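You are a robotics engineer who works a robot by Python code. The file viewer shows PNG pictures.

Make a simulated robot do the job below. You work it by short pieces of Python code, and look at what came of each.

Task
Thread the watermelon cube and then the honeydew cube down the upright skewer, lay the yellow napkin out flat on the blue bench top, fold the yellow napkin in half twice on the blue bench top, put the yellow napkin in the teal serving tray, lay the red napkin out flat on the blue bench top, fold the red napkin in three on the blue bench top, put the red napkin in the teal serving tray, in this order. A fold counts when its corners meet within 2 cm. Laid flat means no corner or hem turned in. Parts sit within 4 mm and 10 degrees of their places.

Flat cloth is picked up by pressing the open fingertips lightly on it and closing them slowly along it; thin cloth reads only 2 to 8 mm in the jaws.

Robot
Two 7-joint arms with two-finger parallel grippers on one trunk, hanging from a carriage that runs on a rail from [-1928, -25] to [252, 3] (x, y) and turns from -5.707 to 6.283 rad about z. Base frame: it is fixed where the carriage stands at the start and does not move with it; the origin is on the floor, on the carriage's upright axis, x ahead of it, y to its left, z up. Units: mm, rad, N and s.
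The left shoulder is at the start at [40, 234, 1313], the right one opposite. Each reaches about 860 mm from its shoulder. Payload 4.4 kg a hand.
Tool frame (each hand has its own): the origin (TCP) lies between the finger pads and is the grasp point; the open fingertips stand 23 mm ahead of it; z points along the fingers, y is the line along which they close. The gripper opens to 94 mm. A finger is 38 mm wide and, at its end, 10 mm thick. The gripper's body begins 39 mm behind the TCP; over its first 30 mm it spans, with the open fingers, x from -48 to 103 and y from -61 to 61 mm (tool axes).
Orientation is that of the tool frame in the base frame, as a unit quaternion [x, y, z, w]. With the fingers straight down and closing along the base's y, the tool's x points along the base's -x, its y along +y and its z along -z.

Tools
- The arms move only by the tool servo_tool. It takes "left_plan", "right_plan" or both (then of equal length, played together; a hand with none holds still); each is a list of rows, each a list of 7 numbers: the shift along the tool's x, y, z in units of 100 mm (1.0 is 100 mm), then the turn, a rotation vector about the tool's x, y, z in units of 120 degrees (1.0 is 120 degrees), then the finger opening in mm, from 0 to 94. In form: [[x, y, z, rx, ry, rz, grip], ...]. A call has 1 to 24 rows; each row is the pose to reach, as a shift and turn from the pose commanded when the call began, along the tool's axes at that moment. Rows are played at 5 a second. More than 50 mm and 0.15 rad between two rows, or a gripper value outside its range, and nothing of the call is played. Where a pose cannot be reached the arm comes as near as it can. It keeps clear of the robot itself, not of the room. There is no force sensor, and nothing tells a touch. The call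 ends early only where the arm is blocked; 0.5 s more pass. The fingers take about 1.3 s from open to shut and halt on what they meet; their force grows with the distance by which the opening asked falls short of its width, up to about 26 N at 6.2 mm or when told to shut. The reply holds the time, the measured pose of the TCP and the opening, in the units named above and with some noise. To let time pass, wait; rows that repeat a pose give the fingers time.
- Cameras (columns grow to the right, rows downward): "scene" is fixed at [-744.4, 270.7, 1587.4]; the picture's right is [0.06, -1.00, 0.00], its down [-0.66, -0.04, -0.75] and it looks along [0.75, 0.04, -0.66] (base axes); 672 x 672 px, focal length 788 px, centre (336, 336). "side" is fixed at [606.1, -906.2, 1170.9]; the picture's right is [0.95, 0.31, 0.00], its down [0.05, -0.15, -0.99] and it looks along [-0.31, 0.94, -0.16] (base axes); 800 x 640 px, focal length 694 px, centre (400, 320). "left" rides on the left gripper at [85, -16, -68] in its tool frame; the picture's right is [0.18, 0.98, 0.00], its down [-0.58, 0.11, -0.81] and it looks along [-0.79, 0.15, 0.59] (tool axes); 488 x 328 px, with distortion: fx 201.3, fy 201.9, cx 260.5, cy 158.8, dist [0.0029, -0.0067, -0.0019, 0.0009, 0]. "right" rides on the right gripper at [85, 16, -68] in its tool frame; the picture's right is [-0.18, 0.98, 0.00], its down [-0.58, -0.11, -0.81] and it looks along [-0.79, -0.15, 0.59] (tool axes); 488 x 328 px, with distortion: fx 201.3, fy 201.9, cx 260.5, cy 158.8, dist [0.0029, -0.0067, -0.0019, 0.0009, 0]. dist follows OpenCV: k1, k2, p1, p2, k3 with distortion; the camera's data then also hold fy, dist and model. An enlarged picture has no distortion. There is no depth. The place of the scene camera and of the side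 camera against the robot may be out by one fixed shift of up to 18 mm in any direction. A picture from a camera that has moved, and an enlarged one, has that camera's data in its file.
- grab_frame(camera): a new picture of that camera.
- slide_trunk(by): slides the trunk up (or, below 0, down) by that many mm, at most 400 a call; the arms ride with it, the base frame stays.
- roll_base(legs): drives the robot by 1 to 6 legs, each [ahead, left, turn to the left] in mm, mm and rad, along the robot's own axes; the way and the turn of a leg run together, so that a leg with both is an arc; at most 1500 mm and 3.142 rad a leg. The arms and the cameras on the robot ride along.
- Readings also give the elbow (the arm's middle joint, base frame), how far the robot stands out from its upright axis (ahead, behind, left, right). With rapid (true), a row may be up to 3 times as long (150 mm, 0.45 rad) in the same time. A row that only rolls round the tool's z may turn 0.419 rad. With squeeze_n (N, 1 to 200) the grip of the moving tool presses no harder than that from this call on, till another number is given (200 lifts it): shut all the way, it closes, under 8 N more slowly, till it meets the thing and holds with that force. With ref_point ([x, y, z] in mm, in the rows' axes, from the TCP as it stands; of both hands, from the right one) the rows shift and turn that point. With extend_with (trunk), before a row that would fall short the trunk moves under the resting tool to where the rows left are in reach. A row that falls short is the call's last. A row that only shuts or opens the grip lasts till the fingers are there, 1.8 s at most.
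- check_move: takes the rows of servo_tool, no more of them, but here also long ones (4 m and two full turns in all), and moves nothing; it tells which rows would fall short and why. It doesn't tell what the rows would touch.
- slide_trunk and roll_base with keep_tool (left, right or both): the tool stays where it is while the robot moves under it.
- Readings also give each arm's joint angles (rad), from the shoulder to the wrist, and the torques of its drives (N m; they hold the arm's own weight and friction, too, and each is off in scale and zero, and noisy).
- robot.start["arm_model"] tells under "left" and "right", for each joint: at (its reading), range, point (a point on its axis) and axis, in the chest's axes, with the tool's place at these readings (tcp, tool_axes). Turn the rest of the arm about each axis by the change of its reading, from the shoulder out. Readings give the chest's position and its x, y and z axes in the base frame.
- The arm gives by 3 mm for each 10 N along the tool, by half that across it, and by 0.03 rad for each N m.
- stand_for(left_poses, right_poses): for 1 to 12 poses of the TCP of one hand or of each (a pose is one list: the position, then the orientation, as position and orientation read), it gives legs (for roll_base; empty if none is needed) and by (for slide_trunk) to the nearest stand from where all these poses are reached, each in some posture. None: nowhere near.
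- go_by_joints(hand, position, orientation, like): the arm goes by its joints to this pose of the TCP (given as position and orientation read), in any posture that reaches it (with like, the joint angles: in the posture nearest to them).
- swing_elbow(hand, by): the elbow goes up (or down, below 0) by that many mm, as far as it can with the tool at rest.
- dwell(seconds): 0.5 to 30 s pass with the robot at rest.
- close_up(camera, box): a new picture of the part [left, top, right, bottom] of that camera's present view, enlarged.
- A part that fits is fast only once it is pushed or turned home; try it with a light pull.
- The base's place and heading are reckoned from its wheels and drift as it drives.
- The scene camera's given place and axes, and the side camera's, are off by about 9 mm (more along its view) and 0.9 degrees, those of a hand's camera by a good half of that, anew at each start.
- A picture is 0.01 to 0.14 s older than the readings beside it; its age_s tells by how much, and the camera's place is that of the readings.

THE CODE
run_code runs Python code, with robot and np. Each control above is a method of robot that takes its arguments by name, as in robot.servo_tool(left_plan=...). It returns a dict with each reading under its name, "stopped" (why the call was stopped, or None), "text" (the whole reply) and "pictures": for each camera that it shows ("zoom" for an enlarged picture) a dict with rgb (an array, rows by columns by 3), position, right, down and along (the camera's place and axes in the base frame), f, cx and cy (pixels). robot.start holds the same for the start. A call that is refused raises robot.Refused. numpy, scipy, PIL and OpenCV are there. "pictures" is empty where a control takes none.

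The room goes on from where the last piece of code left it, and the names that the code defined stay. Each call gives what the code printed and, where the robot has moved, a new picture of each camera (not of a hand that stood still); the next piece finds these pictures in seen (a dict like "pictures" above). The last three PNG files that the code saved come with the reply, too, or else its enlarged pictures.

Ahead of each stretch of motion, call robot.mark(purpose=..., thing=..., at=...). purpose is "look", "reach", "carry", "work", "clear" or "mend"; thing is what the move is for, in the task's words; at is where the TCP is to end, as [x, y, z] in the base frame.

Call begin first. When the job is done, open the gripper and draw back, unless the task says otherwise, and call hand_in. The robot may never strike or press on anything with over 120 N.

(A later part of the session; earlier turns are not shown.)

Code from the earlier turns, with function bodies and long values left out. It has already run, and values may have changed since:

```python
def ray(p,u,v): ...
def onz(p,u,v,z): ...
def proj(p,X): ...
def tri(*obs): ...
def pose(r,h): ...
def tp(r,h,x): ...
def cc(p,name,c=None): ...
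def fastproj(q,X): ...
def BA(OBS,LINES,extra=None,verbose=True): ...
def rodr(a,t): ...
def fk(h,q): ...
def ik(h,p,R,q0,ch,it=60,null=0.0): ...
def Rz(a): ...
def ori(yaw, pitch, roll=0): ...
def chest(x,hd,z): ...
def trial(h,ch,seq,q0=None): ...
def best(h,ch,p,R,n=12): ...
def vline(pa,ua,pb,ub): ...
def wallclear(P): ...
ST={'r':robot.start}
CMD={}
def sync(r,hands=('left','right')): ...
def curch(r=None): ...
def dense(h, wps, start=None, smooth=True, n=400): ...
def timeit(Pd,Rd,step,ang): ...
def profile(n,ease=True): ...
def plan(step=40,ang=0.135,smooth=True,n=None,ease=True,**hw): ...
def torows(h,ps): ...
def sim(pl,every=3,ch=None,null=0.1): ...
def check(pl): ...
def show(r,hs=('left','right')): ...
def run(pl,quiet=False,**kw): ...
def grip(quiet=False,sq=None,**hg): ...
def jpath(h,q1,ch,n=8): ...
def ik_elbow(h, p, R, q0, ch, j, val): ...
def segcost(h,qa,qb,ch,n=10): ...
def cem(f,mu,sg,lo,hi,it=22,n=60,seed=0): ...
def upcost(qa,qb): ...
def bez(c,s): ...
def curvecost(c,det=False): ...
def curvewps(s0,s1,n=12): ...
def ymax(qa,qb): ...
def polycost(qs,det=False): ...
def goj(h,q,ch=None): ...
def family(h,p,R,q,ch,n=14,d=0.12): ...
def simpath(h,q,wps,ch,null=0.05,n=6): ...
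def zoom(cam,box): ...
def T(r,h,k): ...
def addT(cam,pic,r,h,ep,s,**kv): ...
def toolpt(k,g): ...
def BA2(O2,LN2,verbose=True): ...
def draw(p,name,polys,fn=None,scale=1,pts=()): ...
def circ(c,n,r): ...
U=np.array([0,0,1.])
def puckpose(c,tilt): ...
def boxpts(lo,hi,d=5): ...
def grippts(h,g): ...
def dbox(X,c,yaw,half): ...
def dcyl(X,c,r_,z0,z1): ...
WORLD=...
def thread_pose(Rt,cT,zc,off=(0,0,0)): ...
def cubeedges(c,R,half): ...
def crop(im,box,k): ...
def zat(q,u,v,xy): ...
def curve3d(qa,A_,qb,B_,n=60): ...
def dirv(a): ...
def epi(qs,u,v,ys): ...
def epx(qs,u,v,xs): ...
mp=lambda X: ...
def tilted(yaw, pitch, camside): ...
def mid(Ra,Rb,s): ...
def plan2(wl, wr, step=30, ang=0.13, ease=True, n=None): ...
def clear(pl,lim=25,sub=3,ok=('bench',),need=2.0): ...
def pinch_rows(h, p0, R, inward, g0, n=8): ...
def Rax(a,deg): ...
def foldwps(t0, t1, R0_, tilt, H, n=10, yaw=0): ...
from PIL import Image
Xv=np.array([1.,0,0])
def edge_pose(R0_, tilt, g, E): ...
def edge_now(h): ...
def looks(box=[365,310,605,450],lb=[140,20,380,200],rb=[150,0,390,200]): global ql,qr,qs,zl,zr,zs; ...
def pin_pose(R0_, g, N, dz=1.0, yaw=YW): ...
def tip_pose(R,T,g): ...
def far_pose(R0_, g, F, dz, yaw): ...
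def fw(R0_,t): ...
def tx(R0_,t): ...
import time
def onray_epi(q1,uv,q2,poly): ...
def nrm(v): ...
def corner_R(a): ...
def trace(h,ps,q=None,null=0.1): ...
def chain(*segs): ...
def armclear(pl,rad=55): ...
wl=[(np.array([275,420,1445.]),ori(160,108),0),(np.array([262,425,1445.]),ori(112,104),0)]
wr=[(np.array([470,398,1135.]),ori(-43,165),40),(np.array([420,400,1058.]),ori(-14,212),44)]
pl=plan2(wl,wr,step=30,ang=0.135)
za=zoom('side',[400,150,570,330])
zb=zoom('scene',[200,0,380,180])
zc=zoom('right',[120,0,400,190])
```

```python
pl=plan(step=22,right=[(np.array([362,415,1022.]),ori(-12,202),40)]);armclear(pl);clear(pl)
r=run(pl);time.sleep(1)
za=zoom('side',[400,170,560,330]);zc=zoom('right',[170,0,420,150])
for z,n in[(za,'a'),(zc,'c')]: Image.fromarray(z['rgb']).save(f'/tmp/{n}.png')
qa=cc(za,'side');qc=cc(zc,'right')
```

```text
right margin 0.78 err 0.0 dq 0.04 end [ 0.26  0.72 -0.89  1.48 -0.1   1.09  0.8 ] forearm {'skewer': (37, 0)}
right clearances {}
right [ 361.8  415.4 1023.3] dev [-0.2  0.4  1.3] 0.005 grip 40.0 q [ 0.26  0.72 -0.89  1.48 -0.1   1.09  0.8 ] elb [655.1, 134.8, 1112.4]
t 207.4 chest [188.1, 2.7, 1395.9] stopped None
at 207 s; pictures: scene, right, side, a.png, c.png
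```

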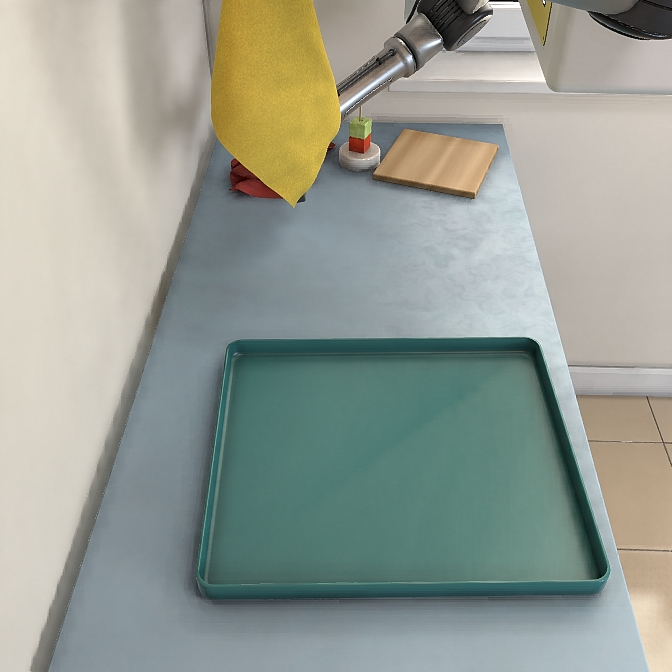

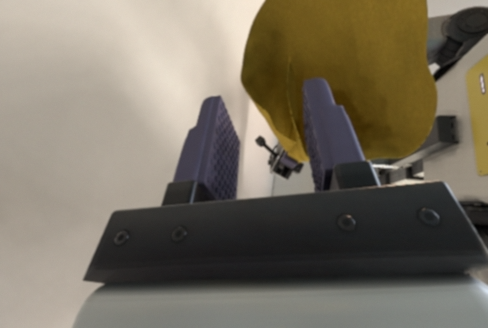

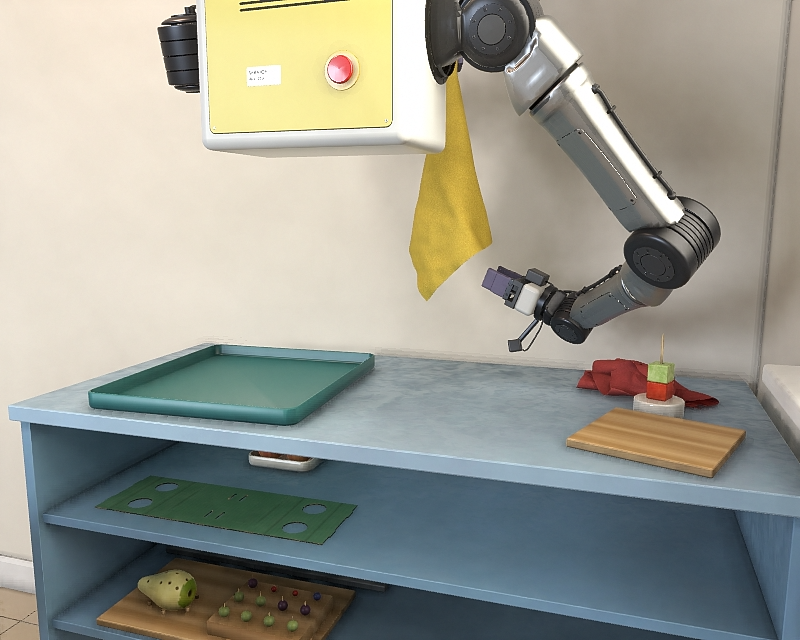

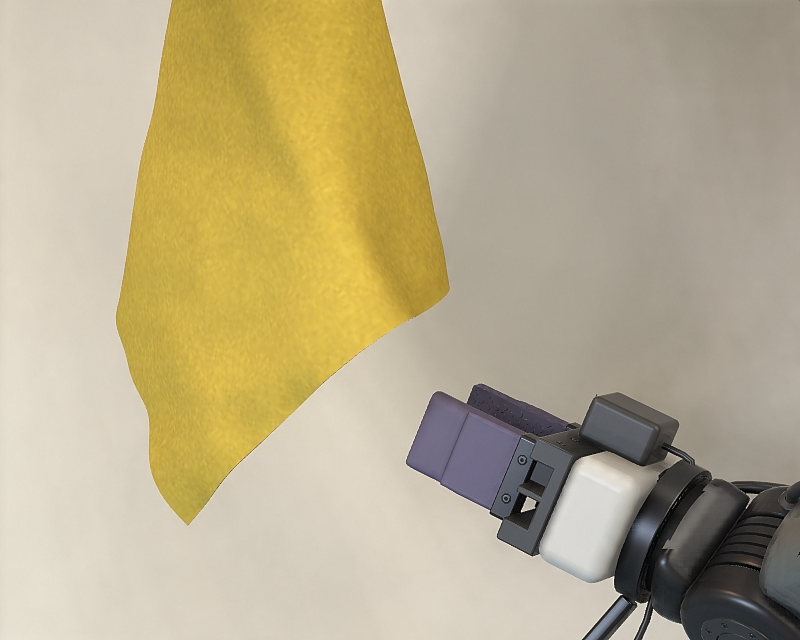

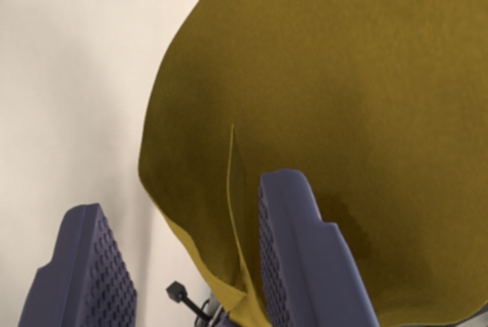

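```python
zc=zoom('right',[235,45,325,175]);qc2=cc(zc,'right');Image.fromarray(zc['rgb']).save('/tmp/c.png')
zc3=zoom('right',[265,115,325,175]);qc3=cc(zc3,'right');Image.fromarray(zc3['rgb']).save('/tmp/b.png')
pl_,Rl_=pose(ST['r'],'left');apex=pl_-8*Rl_[:,2]+10*Rl_[:,0];print(apex)
def onsph(q,u,v,c,rad):
    o,d=ray(q,u,v);d=d/np.linalg.norm(d);b=d@(o-c);disc=b*b-((o-c)@(o-c)-rad*rad);return o+d*(-b-np.sqrt(disc))
print('inner corner',onsph(qc,233,125,apex,347))
for (u,v),s in [((243,293),0),((205,272),20),((175,228),45),((140,170),80)]: print('left wing',onsph(qc,u,v,apex,np.hypot(347,s)))
for (u,v),s in [((228,190),25),((240,250),50),((252,300),70)]: print('right wing',onsph(qc,u,v,apex,np.hypot(347,s)))
```

```text
[ 258.5  436.9 1450.9]
inner corner [ 239.8  418.4 1104.9]
left wing [ 329.2  405.7 1112.6]
left wing [ 320.8  424.9 1109.2]
left wing [ 300.5  441.6 1103.6]
left wing [ 273.   461.9 1096. ]
right wing [ 278.6  417.3 1104.1]
right wing [ 310.1  408.7 1105.3]
right wing [ 334.3  401.  1107. ]
at 207 s; pictures: c.png, b.png
```

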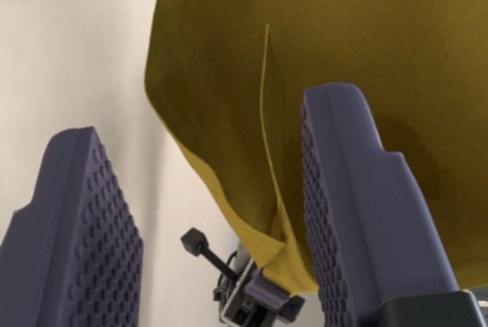

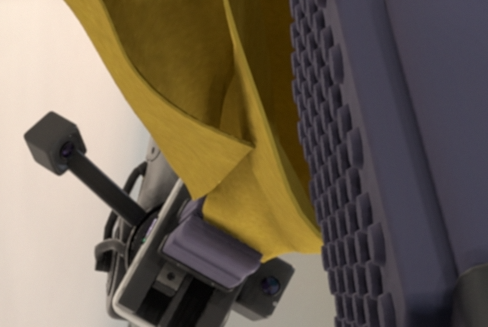

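```python
c2=np.array([329,406,1112.]);Rg2=ori(-55,228);G2=c2-12*(-Rg2[:,0])+8*Rg2[:,2]
print(Rg2.round(2),G2)
for c_,lean in [(20,45),(30,45),(30,30),(40,30),(20,25)]:
    RLs=ori(c_,90-lean);RLe=Rax(Xv,40)@RLs
    al=chain(lambda:plan(step=32,left=[(np.array([175,440,1195.]),RLs,0)]),lambda:plan(step=32,left=[(np.array([175,260,1000.]),mid(RLs,RLe,.5),0),(np.array([175,110,862.]),RLe,0)]))
    m,e,dq,Q=trace('left',al['left']);print(c_,lean,m,e,dq,np.array2string(Q[len(Q)//2],precision=2),np.array2string(Q[-1],precision=2),RLe[:,2].round(2))
RRs=ori(0,120);RRe=Rax(Xv,40)@RRs
al=chain(lambda:plan(step=32,right=[(G2,Rg2,20)]),lambda:plan(step=32,right=[(np.array([440,420,1140.]),ori(-40,170),0),(np.array([475,440,1195.]),RRs,0)]),lambda:plan(step=32,right=[(np.array([475,260,1000.]),mid(RRs,RRe,.3),0),(np.array([475,110,862.]),RRe,0)]))
sim(al,every=3)
```

```text
[[-0.4 -0.8 -0.4]
 [ 0.6 -0.6  0.6]
 [-0.7  0.   0.7]] [ 320.8  417.7 1109.9]
20 45 0.17 0.0 0.19 [ 1.42  0.68 -1.72  2.21  0.94 -0.72 -2.61] [ 0.17  0.55 -1.9   1.8  -1.32 -0.98 -2.12] [ 0.7  0.6 -0.4]
30 45 0.15 0.0 0.17 [ 1.34  0.66 -1.76  2.3   0.56 -0.88 -2.25] [ 0.15  0.51 -1.92  1.74 -1.4  -1.12 -1.94] [ 0.6  0.7 -0.3]
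30 30 0.15 0.0 0.16 [ 1.45  0.57 -1.77  2.25  0.88 -1.05 -2.34] [ 0.27  0.42 -2.08  1.82 -1.03 -1.4  -2.09] [ 0.4  0.8 -0.5]
40 30 0.15 0.0 0.16 [ 1.39  0.52 -1.84  2.31  0.64 -1.19 -2.03] [ 0.24  0.39 -2.07  1.78 -1.07 -1.47 -1.93] [ 0.4  0.8 -0.5]
20 25 0.17 0.0 0.16 [ 1.46  0.55 -1.75  2.2   1.07 -1.06 -2.61] [ 0.35  0.39 -2.15  1.88 -0.84 -1.45 -2.27] [ 0.4  0.7 -0.6]
right 42 rows
  2 [ 346.4  416.  1055.2] e0.0 m0.90 [ 0.1   0.63 -0.71  1.61  0.03  0.96  0.55] [ 627.9   92.2 1085.3]
  5 [ 328.1  417.2 1094.3] e0.0 m0.80 [-0.04  0.42 -0.52  1.72  0.12  0.89  0.27] [ 562.6   50.8 1047.3]
  8 [ 331.6  417.7 1111.3] e0.0 m0.73 [-0.09  0.38 -0.46  1.79  0.16  0.82  0.18] [ 547.3   35.  1041.4]
  11 [ 385.8  418.2 1120.7] e0.0 m0.52 [-0.13  0.69 -0.44  1.99  0.21  0.46  0.32] [ 650.7   27.7 1097.4]
  14 [ 426.5  419.3 1132.8] e0.0 m0.39 [-0.05  1.05 -0.52  2.12  0.28  0.19  0.52] [ 740.2   55.1 1195.3]
  17 [ 448.8  421.3 1147.1] e0.0 m0.35 [ 0.86  1.37 -1.44  2.16  0.11  0.12  0.93] [ 784.1  119.7 1329.8]
  20 [ 464.9  427.2 1164.9] e0.0 m0.09 [ 1.96  1.27 -2.48  2.12 -0.65  0.3   1.75] [ 775.8  166.2 1423.1]
  23 [ 474.1  436.  1185.9] e0.0 m0.13 [ 2.07  1.16 -2.44  2.06 -0.99  0.67  2.07] [ 759.9  195.4 1455.1]
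  26 [ 475.   428.7 1181.6] e0.0 m0.30 [ 1.95  1.17 -2.26  2.06 -1.15  0.84  2.16] [ 760.1  200.  1439.6]
  29 [ 475.   365.5 1110.1] e0.0 m0.29 [ 1.69  1.3  -2.2   2.22 -1.52  0.69  2.28] [ 778.7  160.8 1392.5]
  32 [ 475.   300.1 1040.6] e0.0 m0.22 [ 1.35  1.38 -2.14  2.29 -1.97  0.52  2.46] [ 786.   128.7 1357.8]
  35 [475.  232.6 973.1] e0.0 m0.07 [ 0.73  1.39 -1.84  2.28 -2.8   0.36  2.93] [ 786.4   95.2 1318.4]
  36 [475.  209.5 951.2] e23.1 m0.00 [-0.07  1.35 -1.09  2.25 -2.86  0.36  2.86] [ 782.6   43.4 1287.7]
  37 [475.  186.2 929.5] e1.3 m0.00 [-0.6   1.2  -0.57  2.2  -2.86  0.32  2.56] [ 765.1  -26.8 1256.2]
  38 [475.  162.6 908.1] e0.0 m0.03 [-0.78  1.06 -0.41  2.14 -2.83  0.25  2.33] [ 741.2  -80.2 1236.8]
  41 [475. 110. 862.] e0.0 m0.19 [-0.9   0.86 -0.37  1.95 -2.67 -0.03  1.87] [ 696.7 -143.2 1215.5]
at 207 s; pictures: none, as the robot has not moved
```

```python
ev=dirv(125);G2=c2+6*Rg2[:,0]+8*Rg2[:,2]
pl=plan(step=20,right=[(G2+16*ev-52*U,Rg2,28)]);armclear(pl);clear(pl)
r=run(pl);time.sleep(1)
za=zoom('side',[430,190,540,310]);zc=zoom('right',[190,0,350,130])
for z,n in[(za,'a'),(zc,'c')]: Image.fromarray(z['rgb']).save(f'/tmp/{n}.png')
qa=cc(za,'side');qc4=cc(zc,'right')
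```

```text
right margin 0.69 err 0.0 dq 0.1 end [-0.03  0.28 -0.51  1.55  0.13  1.03  0.16] forearm {'skewer': (59, 0)}
right clearances {}
right [ 316.2  426.8 1060. ] dev [ 2.  -0.3 -1.9] 0.007 grip 28.3 q [-0.04  0.28 -0.49  1.55  0.12  1.02  0.17] elb [510.1, 51.2, 1029.0]
t 209.5 chest [188.1, 2.7, 1395.9] stopped None
at 209 s; pictures: scene, right, side, a.png, c.png
```

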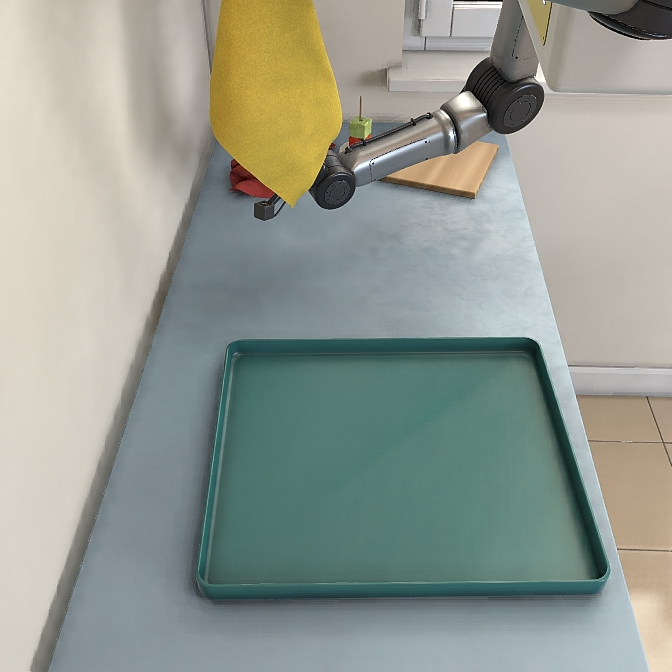

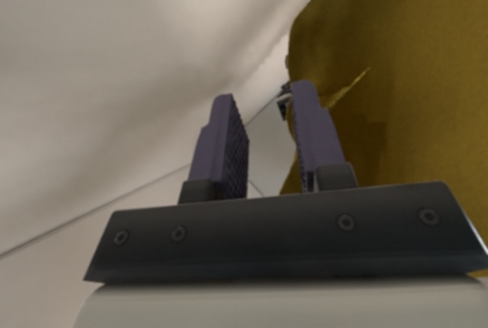

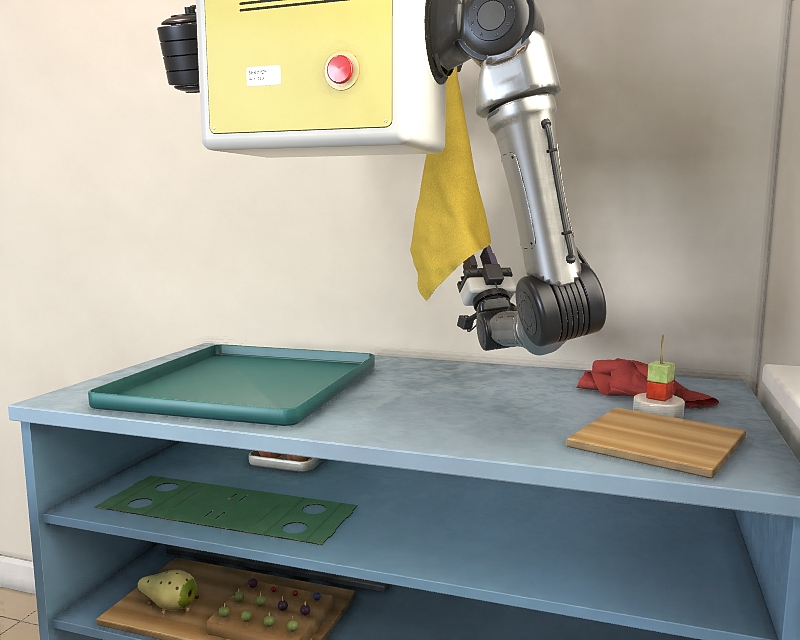

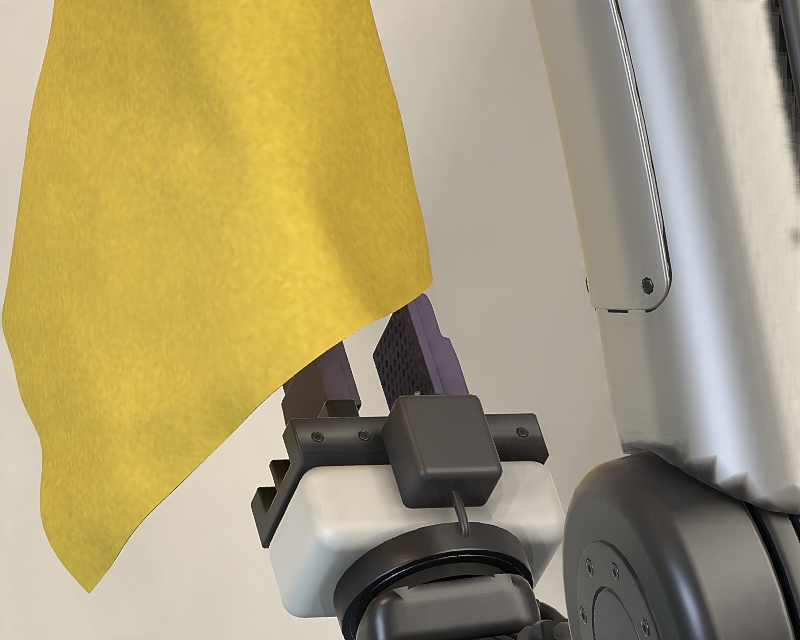

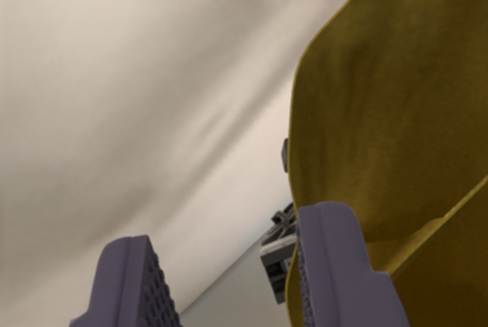

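```python
q5=cc(seen['right'],'right')
print('inner',tri((qc,233,125),(q5,370,67)))
zc=zoom('right',[260,70,340,200]);q6=cc(zc,'right');Image.fromarray(zc['rgb']).save('/tmp/c.png')
B=[(300,62),(291,110),(290,160),(298,210),(296,250),(287,285),(290,326)]
E=curve3d(qc,[(140,170),(160,210),(175,228),(195,258),(210,275),(228,287)],qc4,B)
p_,R_=pose(ST['r'],'right');print(((E-p_)@R_).round(0))
```

```text
inner (array([ 241. ,  418.5, 1103.6]), array([0.3, 0.3]))
(140, 170) [291.7 106.4] [ 266.   465.7 1106. ] 0.0
(160, 210) [290.1 160.6] [ 269.   462.2 1141.6] 0.2
(175, 228) [295.8 196.3] [ 273.2  454.6 1156.4] 0.0
(195, 258) [296.2 245.9] [ 282.7  443.4 1181.2] 0.2
(210, 275) [288.  298.9] [ 299.3  430.  1169. ] 0.2
(228, 287) [290. 326.] [ 305.4  419.7 1174.5] 1.6
[[ 14.  19.  75.]
 [-13.  18.  98.]
 [-30.  19. 103.]
 [-57.  18. 112.]
 [-64.  12.  89.]
 [-77.  13.  85.]]
at 209 s; pictures: c.png
```

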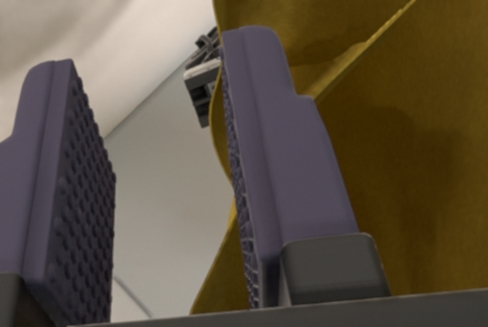

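```python
Wg=np.array([onsph(qc,u,v,apex,np.hypot(347,s)) for (u,v),s in [((243,293),0),((225,285),10),((205,272),20),((175,228),45),((140,170),80)]])
Fl=np.array([onsph(qc,u,v,apex,np.hypot(347,s)) for (u,v),s in [((233,125),0),((228,190),35),((240,250),65),((252,300),90)]])
print(Wg.round(0));print(((Wg-p_)@R_).round(0));print(((Fl-p_)@R_).round(0))
draw(seen['right'],'right',[Wg,Fl],'/tmp/c.png',2,pts=[Wg[0],Fl[0]]);
```

```text
[[ 329.  406. 1113.]
 [ 326.  415. 1111.]
 [ 321.  425. 1109.]
 [ 301.  442. 1104.]
 [ 273.  462. 1096.]]
[[-54.   2.  22.]
 [-46.  -1.  27.]
 [-36.  -3.  34.]
 [-14.   4.  46.]
 [ 15.  15.  63.]]
[[ -3.  67.  58.]
 [-19.  36.  41.]
 [-38.  15.  24.]
 [-53.  -1.  10.]]
at 209 s; pictures: c.png
```

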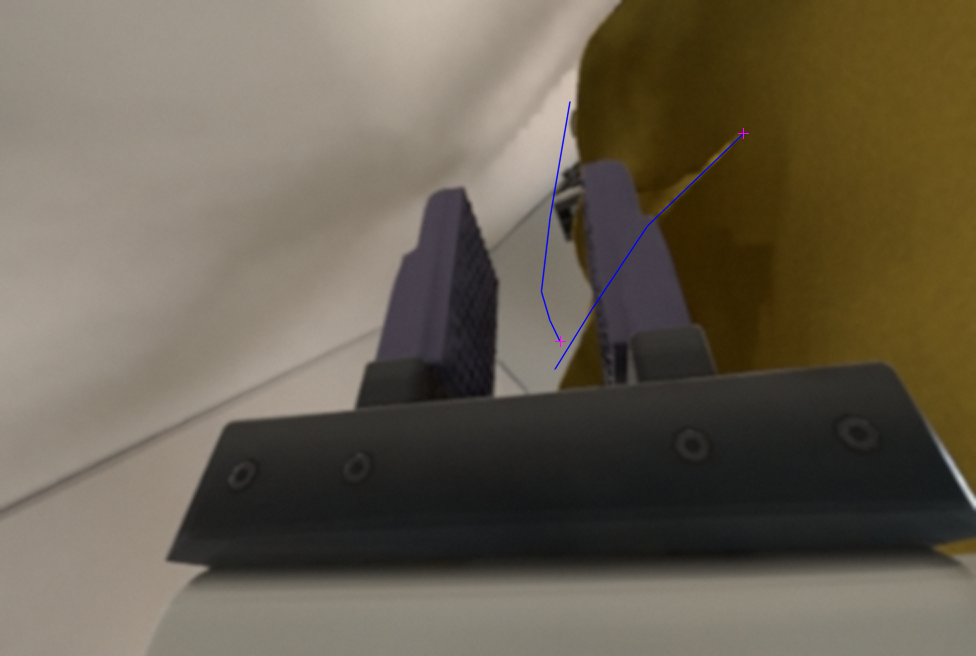

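```python
for uv in [(234,200),(232,185),(238,220)]: print(tri((qc3,252,148),(q6,*uv)))
for rad in (347,335,325,315):
    Wg=np.array([onsph(qc,u,v,apex,np.hypot(rad,s)) for (u,v),s in [((243,293),0),((225,285),10),((205,272),20),((175,228),45),((140,170),80)]])
    print(rad,Wg[0].round(0),[fastproj(q5,X).round(0) for X in Wg],((Wg[0]-p_)@R_).round(0))
```

```text
(array([ 313.3,  403.8, 1159.4]), array([1.6, 1.6]))
(array([ 310.1,  405.6, 1171.4]), array([0.1, 0.1]))
(array([ 317.1,  401.5, 1144.9]), array([3.7, 3.7]))
347 [ 329.  406. 1113.] [array([280., 170.]), array([274., 160.]), array([270., 145.]), array([275., 108.]), array([285.,  50.])] [-54.   2.  22.]
335 [ 325.  406. 1124.] [array([283., 163.]), array([278., 153.]), array([274., 138.]), array([279., 100.]), array([290.,  41.])] [-60.   5.  32.]
325 [ 322.  407. 1134.] [array([286., 158.]), array([281., 147.]), array([277., 132.]), array([282.,  94.]), array([293.,  34.])] [-64.   7.  41.]
315 [ 319.  407. 1143.] [array([288., 153.]), array([283., 142.]), array([279., 128.]), array([285.,  89.]), array([297.,  27.])] [-69.   9.  49.]
at 209 s; pictures: none, as the robot has not moved
```

```python
def moved(q,p0,R0,p1,R1):
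    T=R1@R0.T;o=dict(q);o['position']=p1+T@(np.array(q['position'])-p0)
    for k in('right','down','along'): o[k]=T@np.array(q[k])
    return o
zt=zoom('right',[120,0,400,190]);q0=moved(cc(zt,'right'),p_,R_,np.array([419.4,400.6,1056.7]),ori(-14,212))
print('corner v1-v2',tri((q0,292,103),(qc3,252,148)))
print('corner v1-v3',tri((q0,292,103),(q6,233,192)))
E=curve3d(q0,[(205,5),(225,42),(245,75),(270,95)],qc,[(140,170),(160,210),(175,228),(195,258),(210,275),(228,287),(243,293)])
print(np.linalg.norm(E-apex,axis=1))
zc=zoom('right',[270,0,400,110]);Image.fromarray(np.clip(zc['rgb']*2.0,0,255).astype(np.uint8)).save('/tmp/c.png')
```

```text
corner v1-v2 (array([ 313. ,  405.9, 1163. ]), array([0.7, 0.7]))
corner v1-v3 (array([ 311.7,  405.5, 1164.7]), array([1.4, 1.4]))
(205, 5) [160.  209.9] [ 267.8  462.6 1143.5] 0.0
(225, 42) [175.9 229.3] [ 260.3  460.5 1183.3] 0.0
(245, 75) [196.2 259.4] [ 281.7  443.6 1186.1] 0.2
(270, 95) [222.9 283.6] [ 304.2  421.7 1170.7] 0.3
[308.6 268.7 265.9 284.3]
at 209 s; pictures: c.png
```

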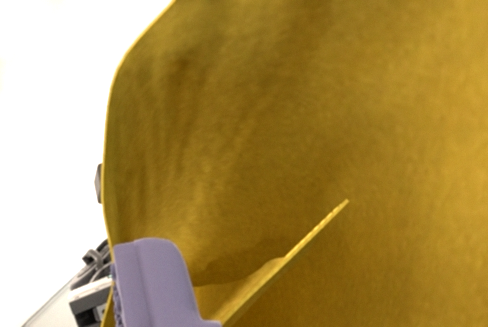

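```python
print('tip',tri((q0,279,160),(qc3,195,200)),tri((q6,211,130),(qc3,195,200)))
za=zoom('side',[420,60,510,260]);zb=zoom('scene',[195,0,300,170]);zc=zoom('left',[190,0,340,170])
for z,n in[(za,'a'),(zb,'b'),(zc,'c')]: Image.fromarray(z['rgb']).save(f'/tmp/{n}.png')
```

```text
tip (array([ 267.7,  433.2, 1370.6]), array([0.5, 0.5])) (array([ 302.1,  424.8, 1248.8]), array([1.6, 1.6]))
at 209 s; pictures: a.png, b.png, c.png
```

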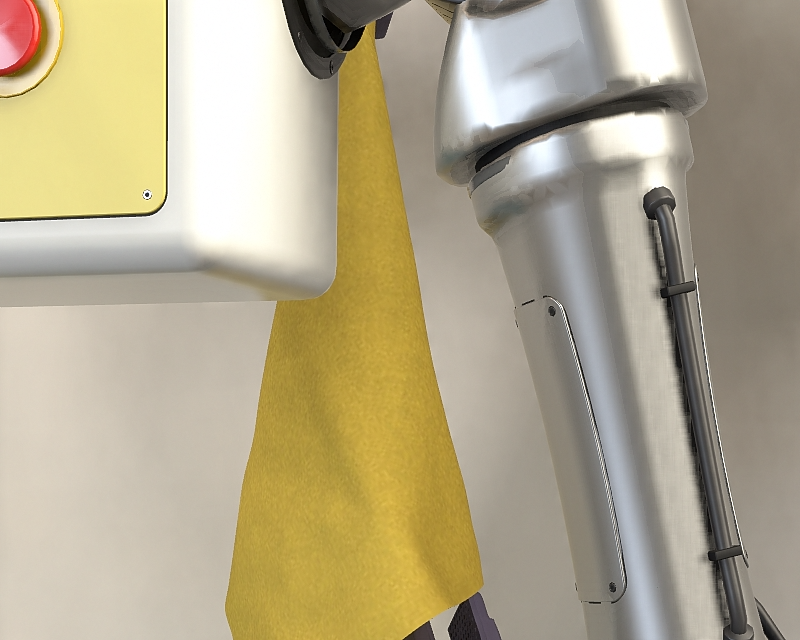

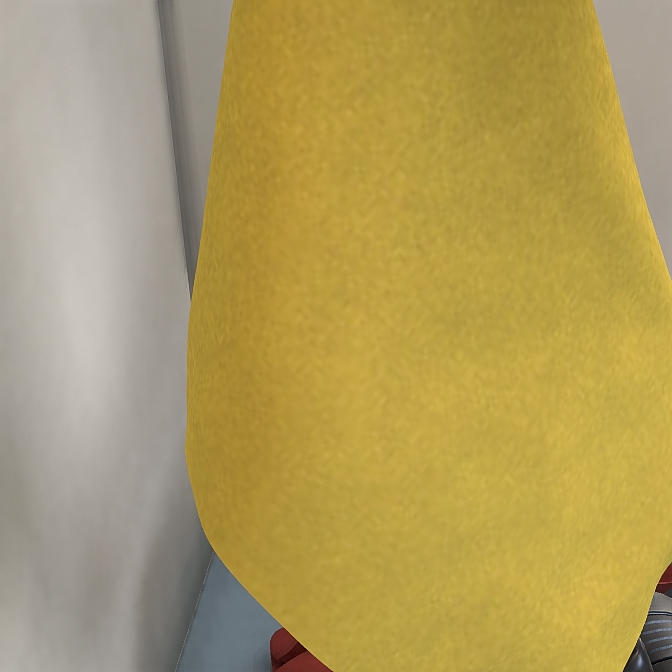

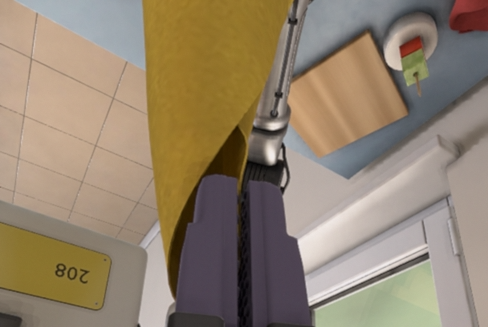

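```python
tipL=CMD['left'][0]+23*CMD['left'][1][:,2]
wl=[tip_pose(ori(112,75),tipL+[5,0,4],0),tip_pose(ori(112,42),tipL+[10,0,8],0)]
wr=[(np.array([345,410,1030.]),ori(-42,217),36),(np.array([372,405,1015.]),ori(-25,205),44)]
pl=plan2(wl,wr,step=30,ang=0.135);print(len(pl['left']));armclear(pl);clear(pl);check(pl)
robot.mark(purpose='mend',thing='yellow napkin, let the roll unwind',at=list(map(float,wl[-1][0])))
r=run(pl);time.sleep(3)
za=zoom('side',[380,60,580,330]);zb=zoom('scene',[180,0,390,230]);zc=zoom('right',[130,0,460,220])
for z,n in[(za,'a'),(zb,'b'),(zc,'c')]: Image.fromarray(z['rgb']).save(f'/tmp/{n}.png')
qa=cc(za,'side');qb=cc(zb,'scene');qc=cc(zc,'right')
```

```text
10
left margin 0.25 err 0.0 dq 0.07 end [ 2.36 -0.07 -1.76  1.85  1.61 -1.66 -0.95] forearm {}
right margin 0.71 err 0.0 dq 0.06 end [ 0.1   0.7  -0.76  1.54  0.01  1.    0.62] forearm {'bench': (58, 3), 'skewer': (59, 9)}
left clearances {}
right clearances {}
every row is in reach
left [ 281.   403.3 1446.7] dev [ 0.5 -0.7  0.6] 0.007 grip 1.5 q [ 2.29 -0.06 -1.7   1.85  1.56 -1.74 -0.95] elb [13.7, 329.0, 1637.5]
right [ 371.5  405.8 1014.6] dev [-0.5  0.8 -0.4] 0.006 grip 44.1 q [ 0.1   0.69 -0.75  1.53 -0.    1.    0.63] elb [642.5, 89.1, 1097.9]
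t 212.3 chest [188.4, 1.6, 1397.0] stopped None
at 214 s; pictures: scene, right, left, side, a.png, b.png, c.png
```

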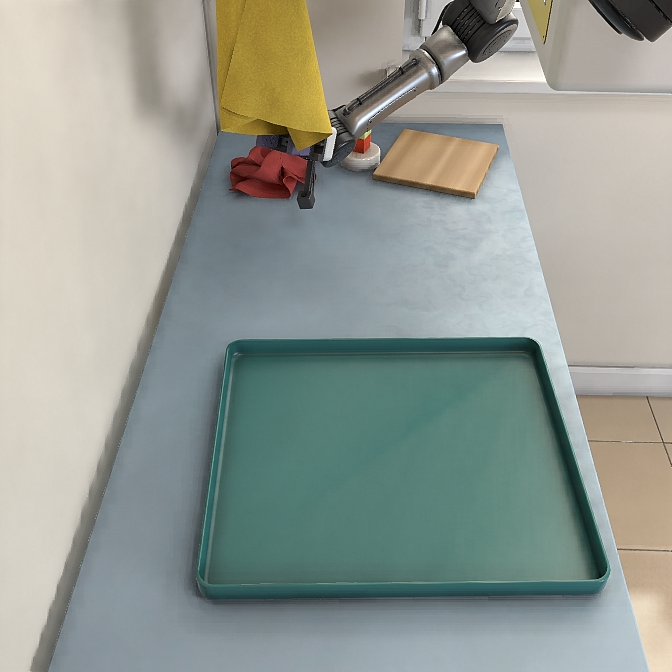

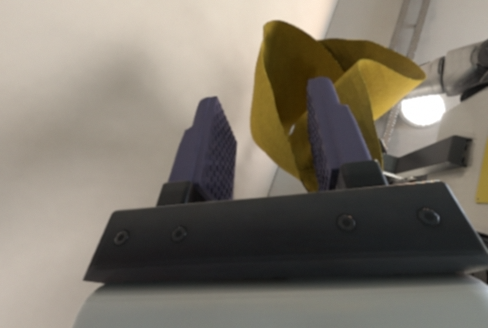

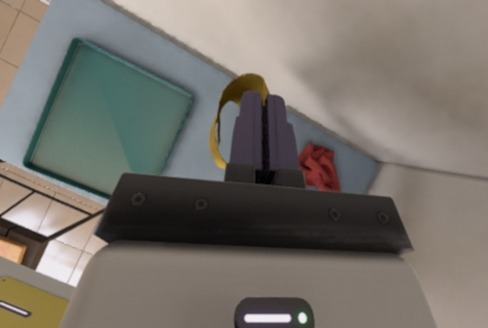

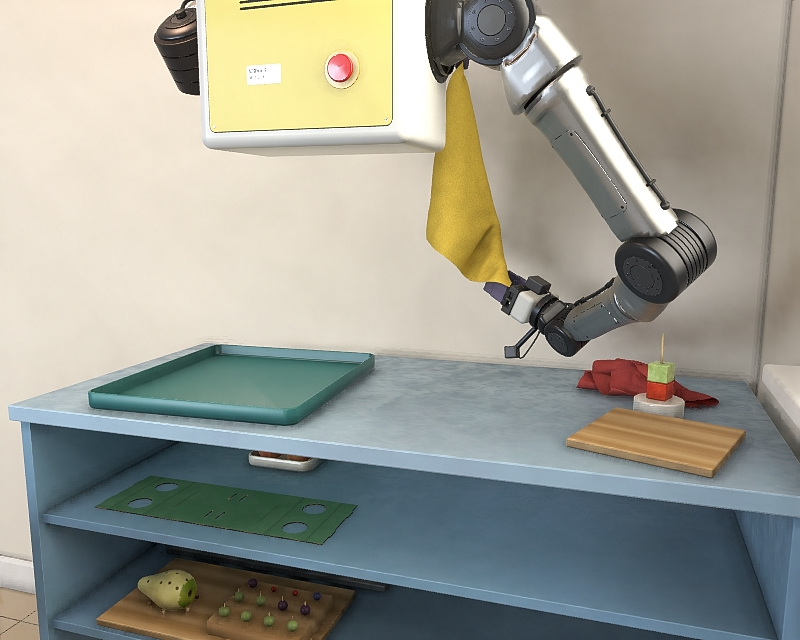

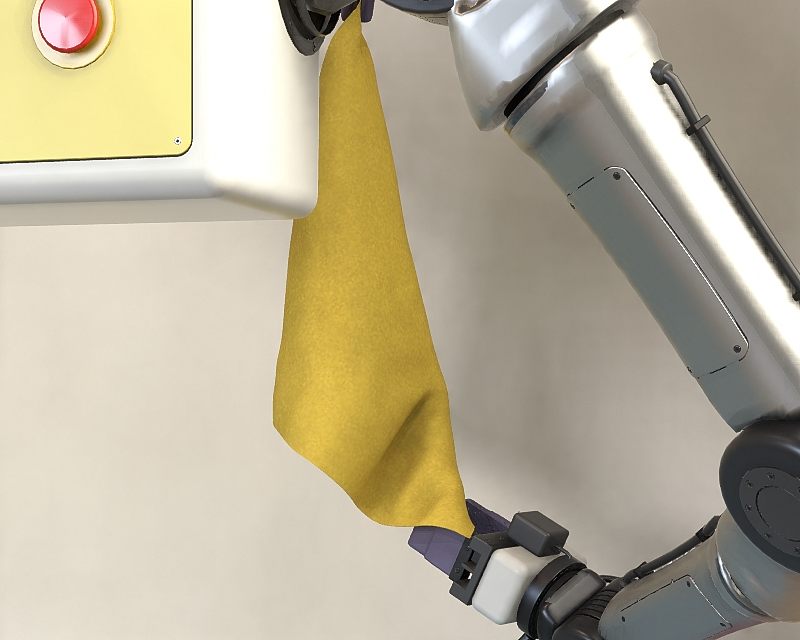

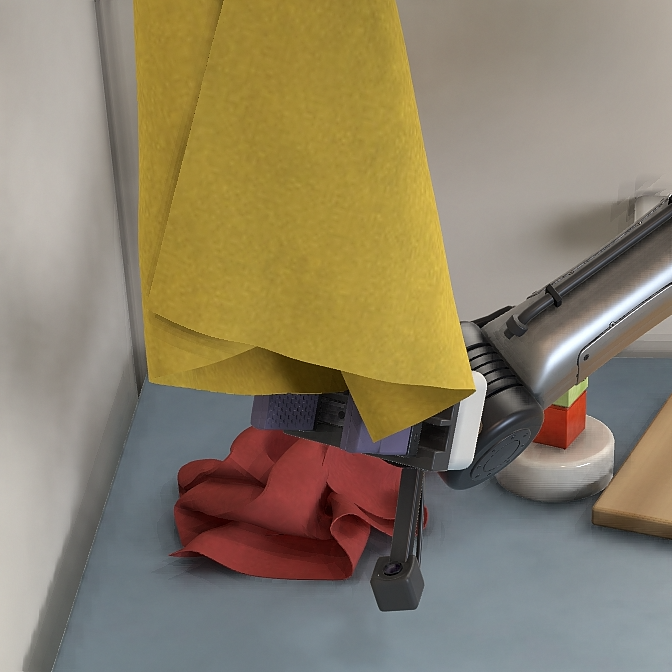

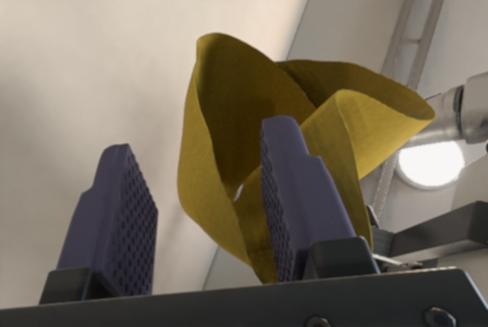

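```python
print(tri((qb,151,311),(qc,276,61)))
for cend,pe in [(325,45),(310,45),(300,42)]:
    wl=[tip_pose(ori(145,78),[255,420,1425],0),tip_pose(ori(190,98),[245,410,1425],0),tip_pose(ori(250,82),[255,395,1425],0),tip_pose(ori(cend,pe),[285,385,1425],0)]
    pl=plan(step=30,left=wl);print(cend,len(pl['left']));armclear(pl)
sim(pl)
```

```text
(array([ 167.6,  439.4, 1169.1]), array([15.8, 15.8]))
325 33
left margin 0.28 err 0.0 dq 0.13 end [ 1.89  0.34 -1.51  1.75  2.46 -1.11  2.3 ] forearm {}
310 31
left margin 0.28 err 0.0 dq 0.13 end [ 1.86  0.27 -1.5   1.62  2.55 -1.31  2.04] forearm {'wally': (57, 29)}
300 31
left margin 0.24 err 0.0 dq 0.12 end [ 1.83  0.21 -1.49  1.52  2.61 -1.45  1.89] forearm {'wally': (38, 30)}
left 31 rows
  2 [ 271.4  412.  1446.8] e0.0 m0.31 [ 2.27 -0.02 -1.71  1.74  1.78 -1.7  -0.86] [  -4.2  331.6 1635.3]
  5 [ 261.7  416.9 1447.4] e0.0 m0.34 [ 2.22  0.04 -1.69  1.64  2.   -1.66 -0.73] [ -28.1  345.3 1620.9]
  8 [ 252.   416.  1447.6] e0.0 m0.43 [ 2.19  0.12 -1.68  1.65  2.11 -1.58 -0.45] [ -57.   351.4 1612.9]
  11 [ 243.3  411.6 1447.8] e0.0 m0.55 [ 2.18  0.21 -1.67  1.72  2.14 -1.46 -0.09] [ -89.2  352.7 1606.7]
  14 [ 242.7  407.1 1447.8] e0.0 m0.58 [ 2.18  0.22 -1.67  1.74  2.16 -1.43  0.28] [ -94.9  351.2 1607.7]
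  17 [ 247.7  401.7 1447.8] e0.0 m0.52 [ 2.2   0.17 -1.69  1.69  2.22 -1.49  0.64] [ -76.6  349.4 1613.7]
  20 [ 254.5  398.2 1447.8] e0.0 m0.46 [ 2.2   0.13 -1.71  1.63  2.3  -1.55  1.  ] [ -59.6  350.2 1614.4]
  23 [ 260.9  398.  1447.1] e0.0 m0.41 [ 2.12  0.13 -1.68  1.55  2.44 -1.59  1.27] [ -58.4  366.9 1588.7]
  26 [ 268.   398.4 1444.4] e0.0 m0.30 [ 1.99  0.16 -1.61  1.5   2.56 -1.57  1.55] [ -70.   386.8 1549. ]
  29 [ 275.4  399.6 1440.9] e0.0 m0.24 [ 1.86  0.21 -1.52  1.52  2.62 -1.46  1.83] [ -87.8  401.6 1504.3]
  30 [ 276.5  399.8 1440.4] e0.0 m0.25 [ 1.83  0.21 -1.49  1.52  2.61 -1.45  1.89] [ -90.3  404.4 1493.5]
at 214 s; pictures: none, as the robot has not moved
```

```python
wl=[tip_pose(ori(145,65),[255,420,1425],0),tip_pose(ori(190,80),[245,410,1425],0),tip_pose(ori(255,70),[255,398,1425],0),tip_pose(ori(335,44),[280,392,1425],0)]
wr=[(np.array([425,385,1022.]),ori(-42,203),40),(np.array([445,378,1035.]),ori(-48,205),40),(np.array([445,378,1036.]),ori(-48,205),40),(np.array([445,378,1037.]),ori(-48,205),40)]
pl=plan2(wl,wr,step=30,ang=0.145);print(len(pl['left']));armclear(pl);clear(pl);check(pl)
robot.mark(purpose='mend',thing='yellow napkin, turn the free corner to the right hand',at=list(map(float,wl[-1][0])))
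r=run(pl);time.sleep(3.2)
za=zoom('side',[380,100,580,330]);zb=zoom('scene',[180,0,390,230]);zc=zoom('right',[170,0,488,220])
for z,n in[(za,'a'),(zb,'b'),(zc,'c')]: Image.fromarray(z['rgb']).save(f'/tmp/{n}.png')
qa=cc(za,'side');qb=cc(zb,'scene');qc=cc(zc,'right')
```

```text
31
left margin 0.27 err 0.0 dq 0.13 end [ 1.94  0.4  -1.58  1.82  2.43 -0.96  2.43] forearm {}
right margin 0.77 err 0.0 dq 0.05 end [-0.22  0.74 -0.47  1.74  0.25  0.84  0.31] forearm {'skewer': (53, 3), 'green': (53, 7)}
left clearances {}
right clearances {}
left hand would fall short: row 13, 14, 15, 16 (row 13: joint 7 at its end (1 is at the shoulder); short by 0.0 mm and 1.152 rad; another posture of the arm reaches the last pose; with extend_with the robot looks for a place from which the rows are in reach)
left [ 265.   398.7 1442. ] dev [-0.  -0.3  1. ] 0.006 grip 1.5 q [ 1.97  0.4  -1.6   1.82  2.46 -0.94  2.41] elb [-157.6, 373.7, 1531.2]
right [ 447.1  377.4 1038.2] dev [ 2.1 -0.6  1.2] 0.004 grip 40.8 q [-0.24  0.72 -0.43  1.74  0.2   0.83  0.36] elb [660.2, -3.7, 1108.0]
t 220.8 chest [189.0, 1.4, 1395.3] stopped None
at 224 s; pictures: scene, right, left, side, a.png, b.png, c.png
```

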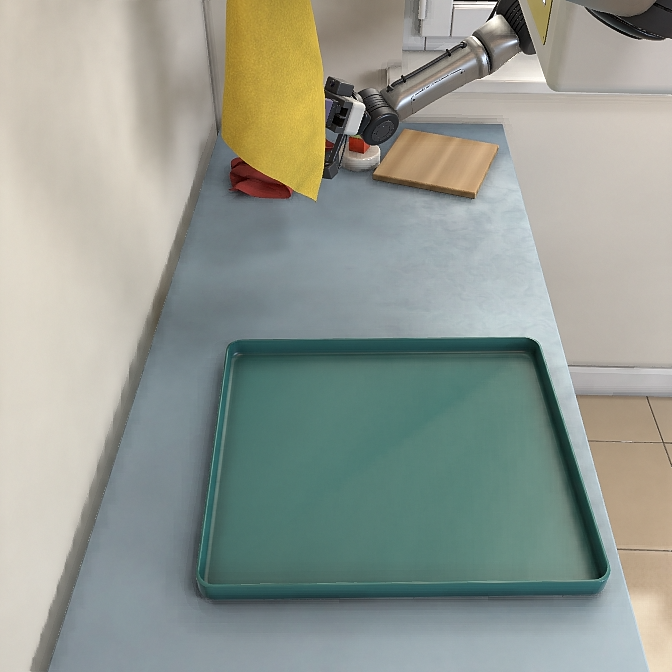

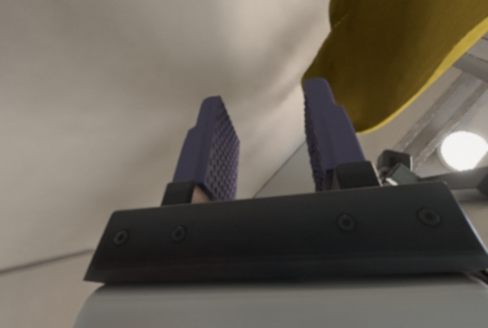

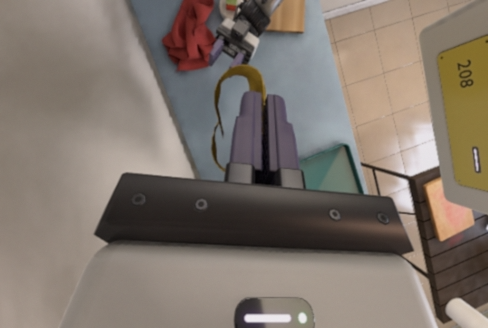

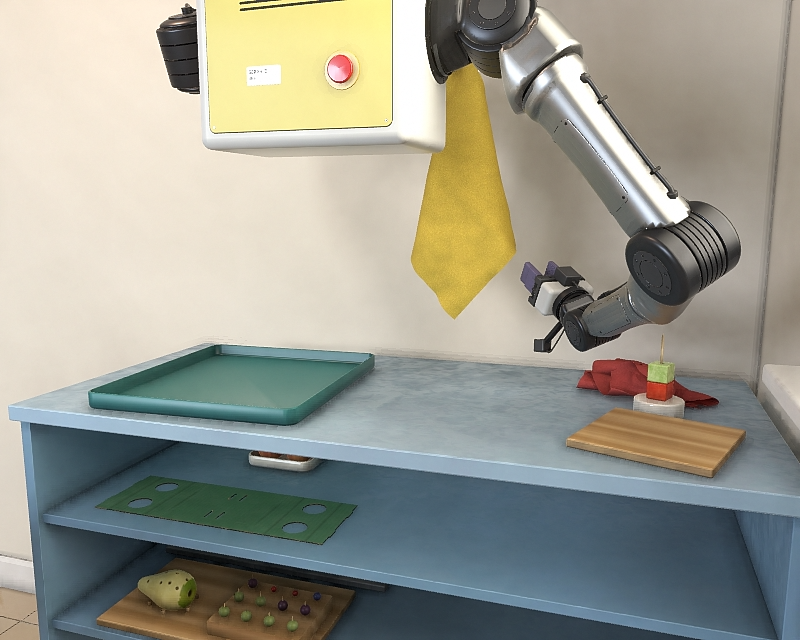

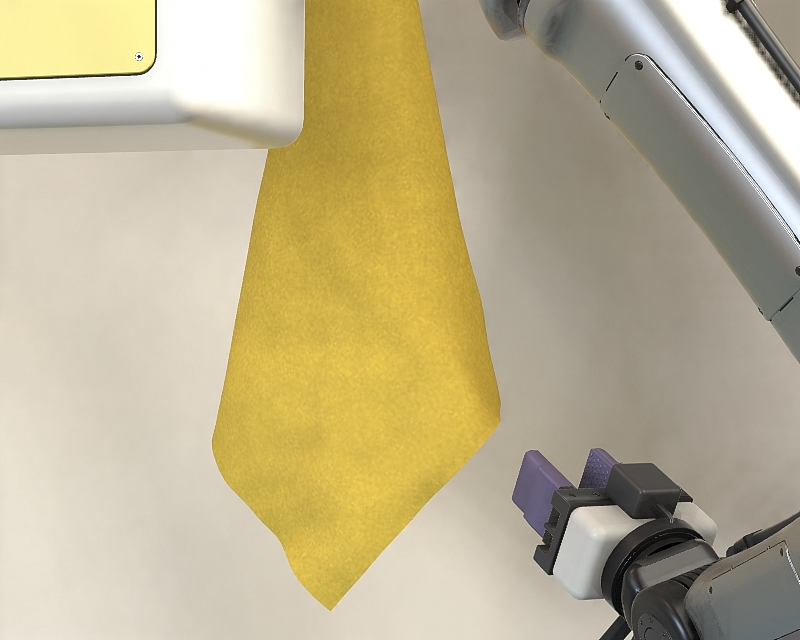

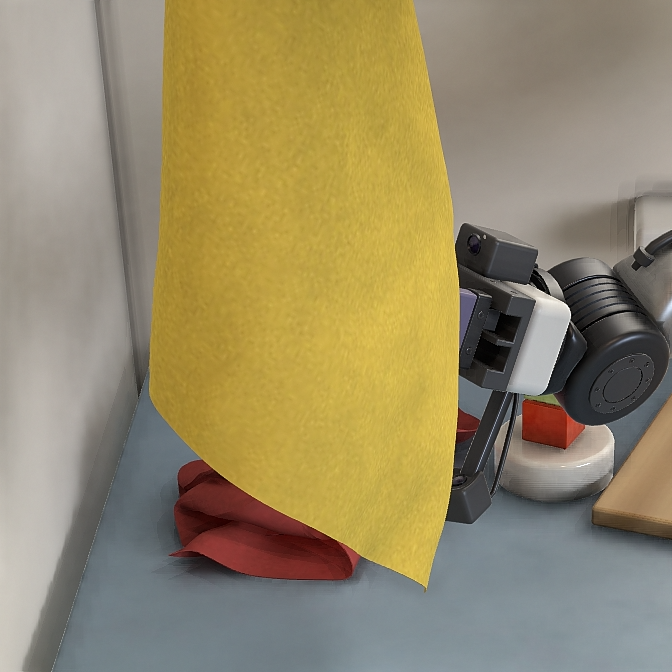

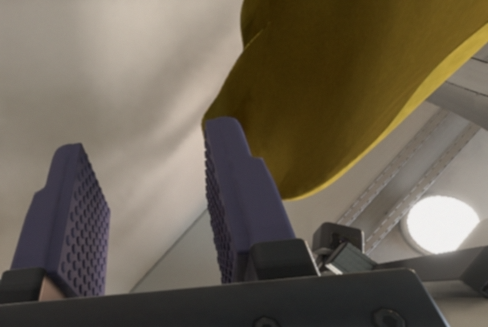

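```python
za=zoom('left',[185,55,285,180]);zc=zoom('right',[290,0,400,90])
Image.fromarray(np.clip(za['rgb']*1.5,0,255).astype(np.uint8)).save('/tmp/a.png');Image.fromarray(np.clip(zc['rgb']*2.2,0,255).astype(np.uint8)).save('/tmp/c.png')
ql=cc(za,'left');qc=cc(zc,'right')
```

```text
at 228 s; pictures: a.png, c.png
```

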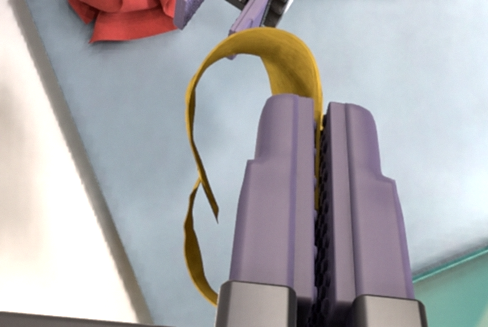

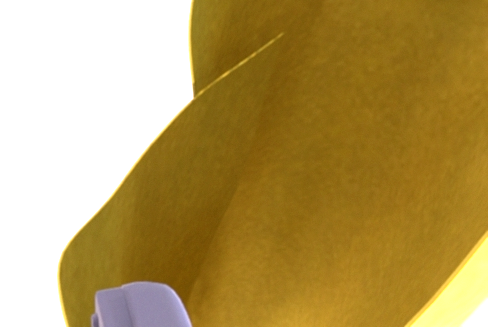

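```python
pl_,Rl_=pose(ST['r'],'left');apex=pl_-8*Rl_[:,2]+10*Rl_[:,0]
c2,e=tri((ql,200,180),(qc,195,95));print(c2,e,np.linalg.norm(c2-apex))
c3,e=tri((ql,218,222),(qc,283,34));print('inner',c3,e,np.linalg.norm(c3-apex))
print('hem wing');E1=curve3d(qc,[(193,70),(190,40),(192,3)],ql,[(200,180),(192,200),(186,225),(188,260),(200,288),(215,303)])
print('other');E2=curve3d(qc,[(240,65),(195,97),(150,150),(110,200),(62,255)],ql,[(218,222),(205,185),(192,140),(188,100),(200,65),(230,38),(270,28)])
print([onsph(qc,u,v,apex,np.hypot(np.linalg.norm(c2-apex),s)).round(0) for (u,v),s in [((193,70),15),((190,40),30),((192,3),50)]])
```

```text
[ 303.4  438.8 1125. ] [0.3 0.3] 334.3654226521744
inner [ 268.   435.5 1132.7] [0.8 0.8] 324.1903238095497
hem wing
(193, 70) [186.2 227.7] [ 272.2  458.5 1153.8] 0.0
(190, 40) [191.7 201.1] [ 290.1  450.9 1124.8] 0.1
(192, 3) [191.7 201.1] [ 290.4  452.  1114. ] 0.3
other
(240, 65) [211.1 202.4] [ 284.5  436.7 1129.9] 0.3
(195, 97) [202.1 174.8] [ 307.1  436.4 1121. ] 0.1
(150, 150) [195.2 150.9] [ 326.4  435.4 1120.9] 0.1
(110, 200) [190.7 126.5] [ 345.6  432.7 1118.1] 0.3
(62, 255) [191.5  89.9] [ 375.8  423.1 1097.7] 0.1
[array([ 297.,  444., 1125.]), array([ 291.,  451., 1124.]), array([ 283.,  457., 1122.])]
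at 228 s; pictures: none, as the robot has not moved
```

```python
def onsph2(q,u,v,c,rad):
    o,d=ray(q,u,v);d=d/np.linalg.norm(d);b=d@(o-c);disc=b*b-((o-c)@(o-c)-rad*rad);return o+d*(-b+np.sqrt(disc))
Wg=np.array([onsph2(ql,u,v,apex,np.hypot(335,s)) for (u,v),s in [((200,180),0),((192,200),18),((186,225),36),((187,255),58),((200,288),85)]]);print(Wg.round(0))
Rg2=ori(-32,236);ev=dirv(148)
G2=c2+4*Rg2[:,0]+7*Rg2[:,2]+dirv(58)*2
Gi=G2+22*ev
print(((Wg-G2)@Rg2).round(0))
wr=[(np.array([370,405,1035.]),ori(-38,222),24),(Gi-58*U+dirv(58)*1,Rg2,20)]
pl=plan(step=24,right=wr);armclear(pl);clear(pl);check(pl)
robot.mark(purpose='reach',thing='yellow napkin corner',at=list(map(float,G2)))
r=run(pl);time.sleep(2)
za=zoom('left',[185,55,285,180]);zc=zoom('right',[190,0,380,190]);zb=zoom('side',[400,180,560,340])
Image.fromarray(np.clip(za['rgb']*1.5,0,255).astype(np.uint8)).save('/tmp/a.png');Image.fromarray(np.clip(zc['rgb']*1.8,0,255).astype(np.uint8)).save('/tmp/c.png');Image.fromarray(zb['rgb']).save('/tmp/b.png')
ql=cc(za,'left');qc=cc(zc,'right')
```

```text
[[ 304.  439. 1124.]
 [ 291.  450. 1124.]
 [ 274.  461. 1124.]
 [ 251.  469. 1123.]
 [ 222.  469. 1119.]]
[[-4.  2. -7.]
 [10. -1.  2.]
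 [27. -1. 13.]
 [48.  4. 25.]
 [70. 20. 36.]]
right margin 0.68 err 0.0 dq 0.09 end [ 0.22  0.28 -0.69  1.31  0.1   1.28  0.46] forearm {'bench': (49, 5)}
right clearances {}
every row is in reach
right [ 282.6  458.  1068.9] dev [ 2.4  1.2 -1.7] 0.008 grip 20.6 q [ 0.21  0.28 -0.67  1.31  0.09  1.28  0.48] elb [508.8, 139.6, 1045.9]
t 230.6 chest [189.1, 1.3, 1395.3] stopped None
at 231 s; pictures: scene, right, side, a.png, c.png, b.png
```

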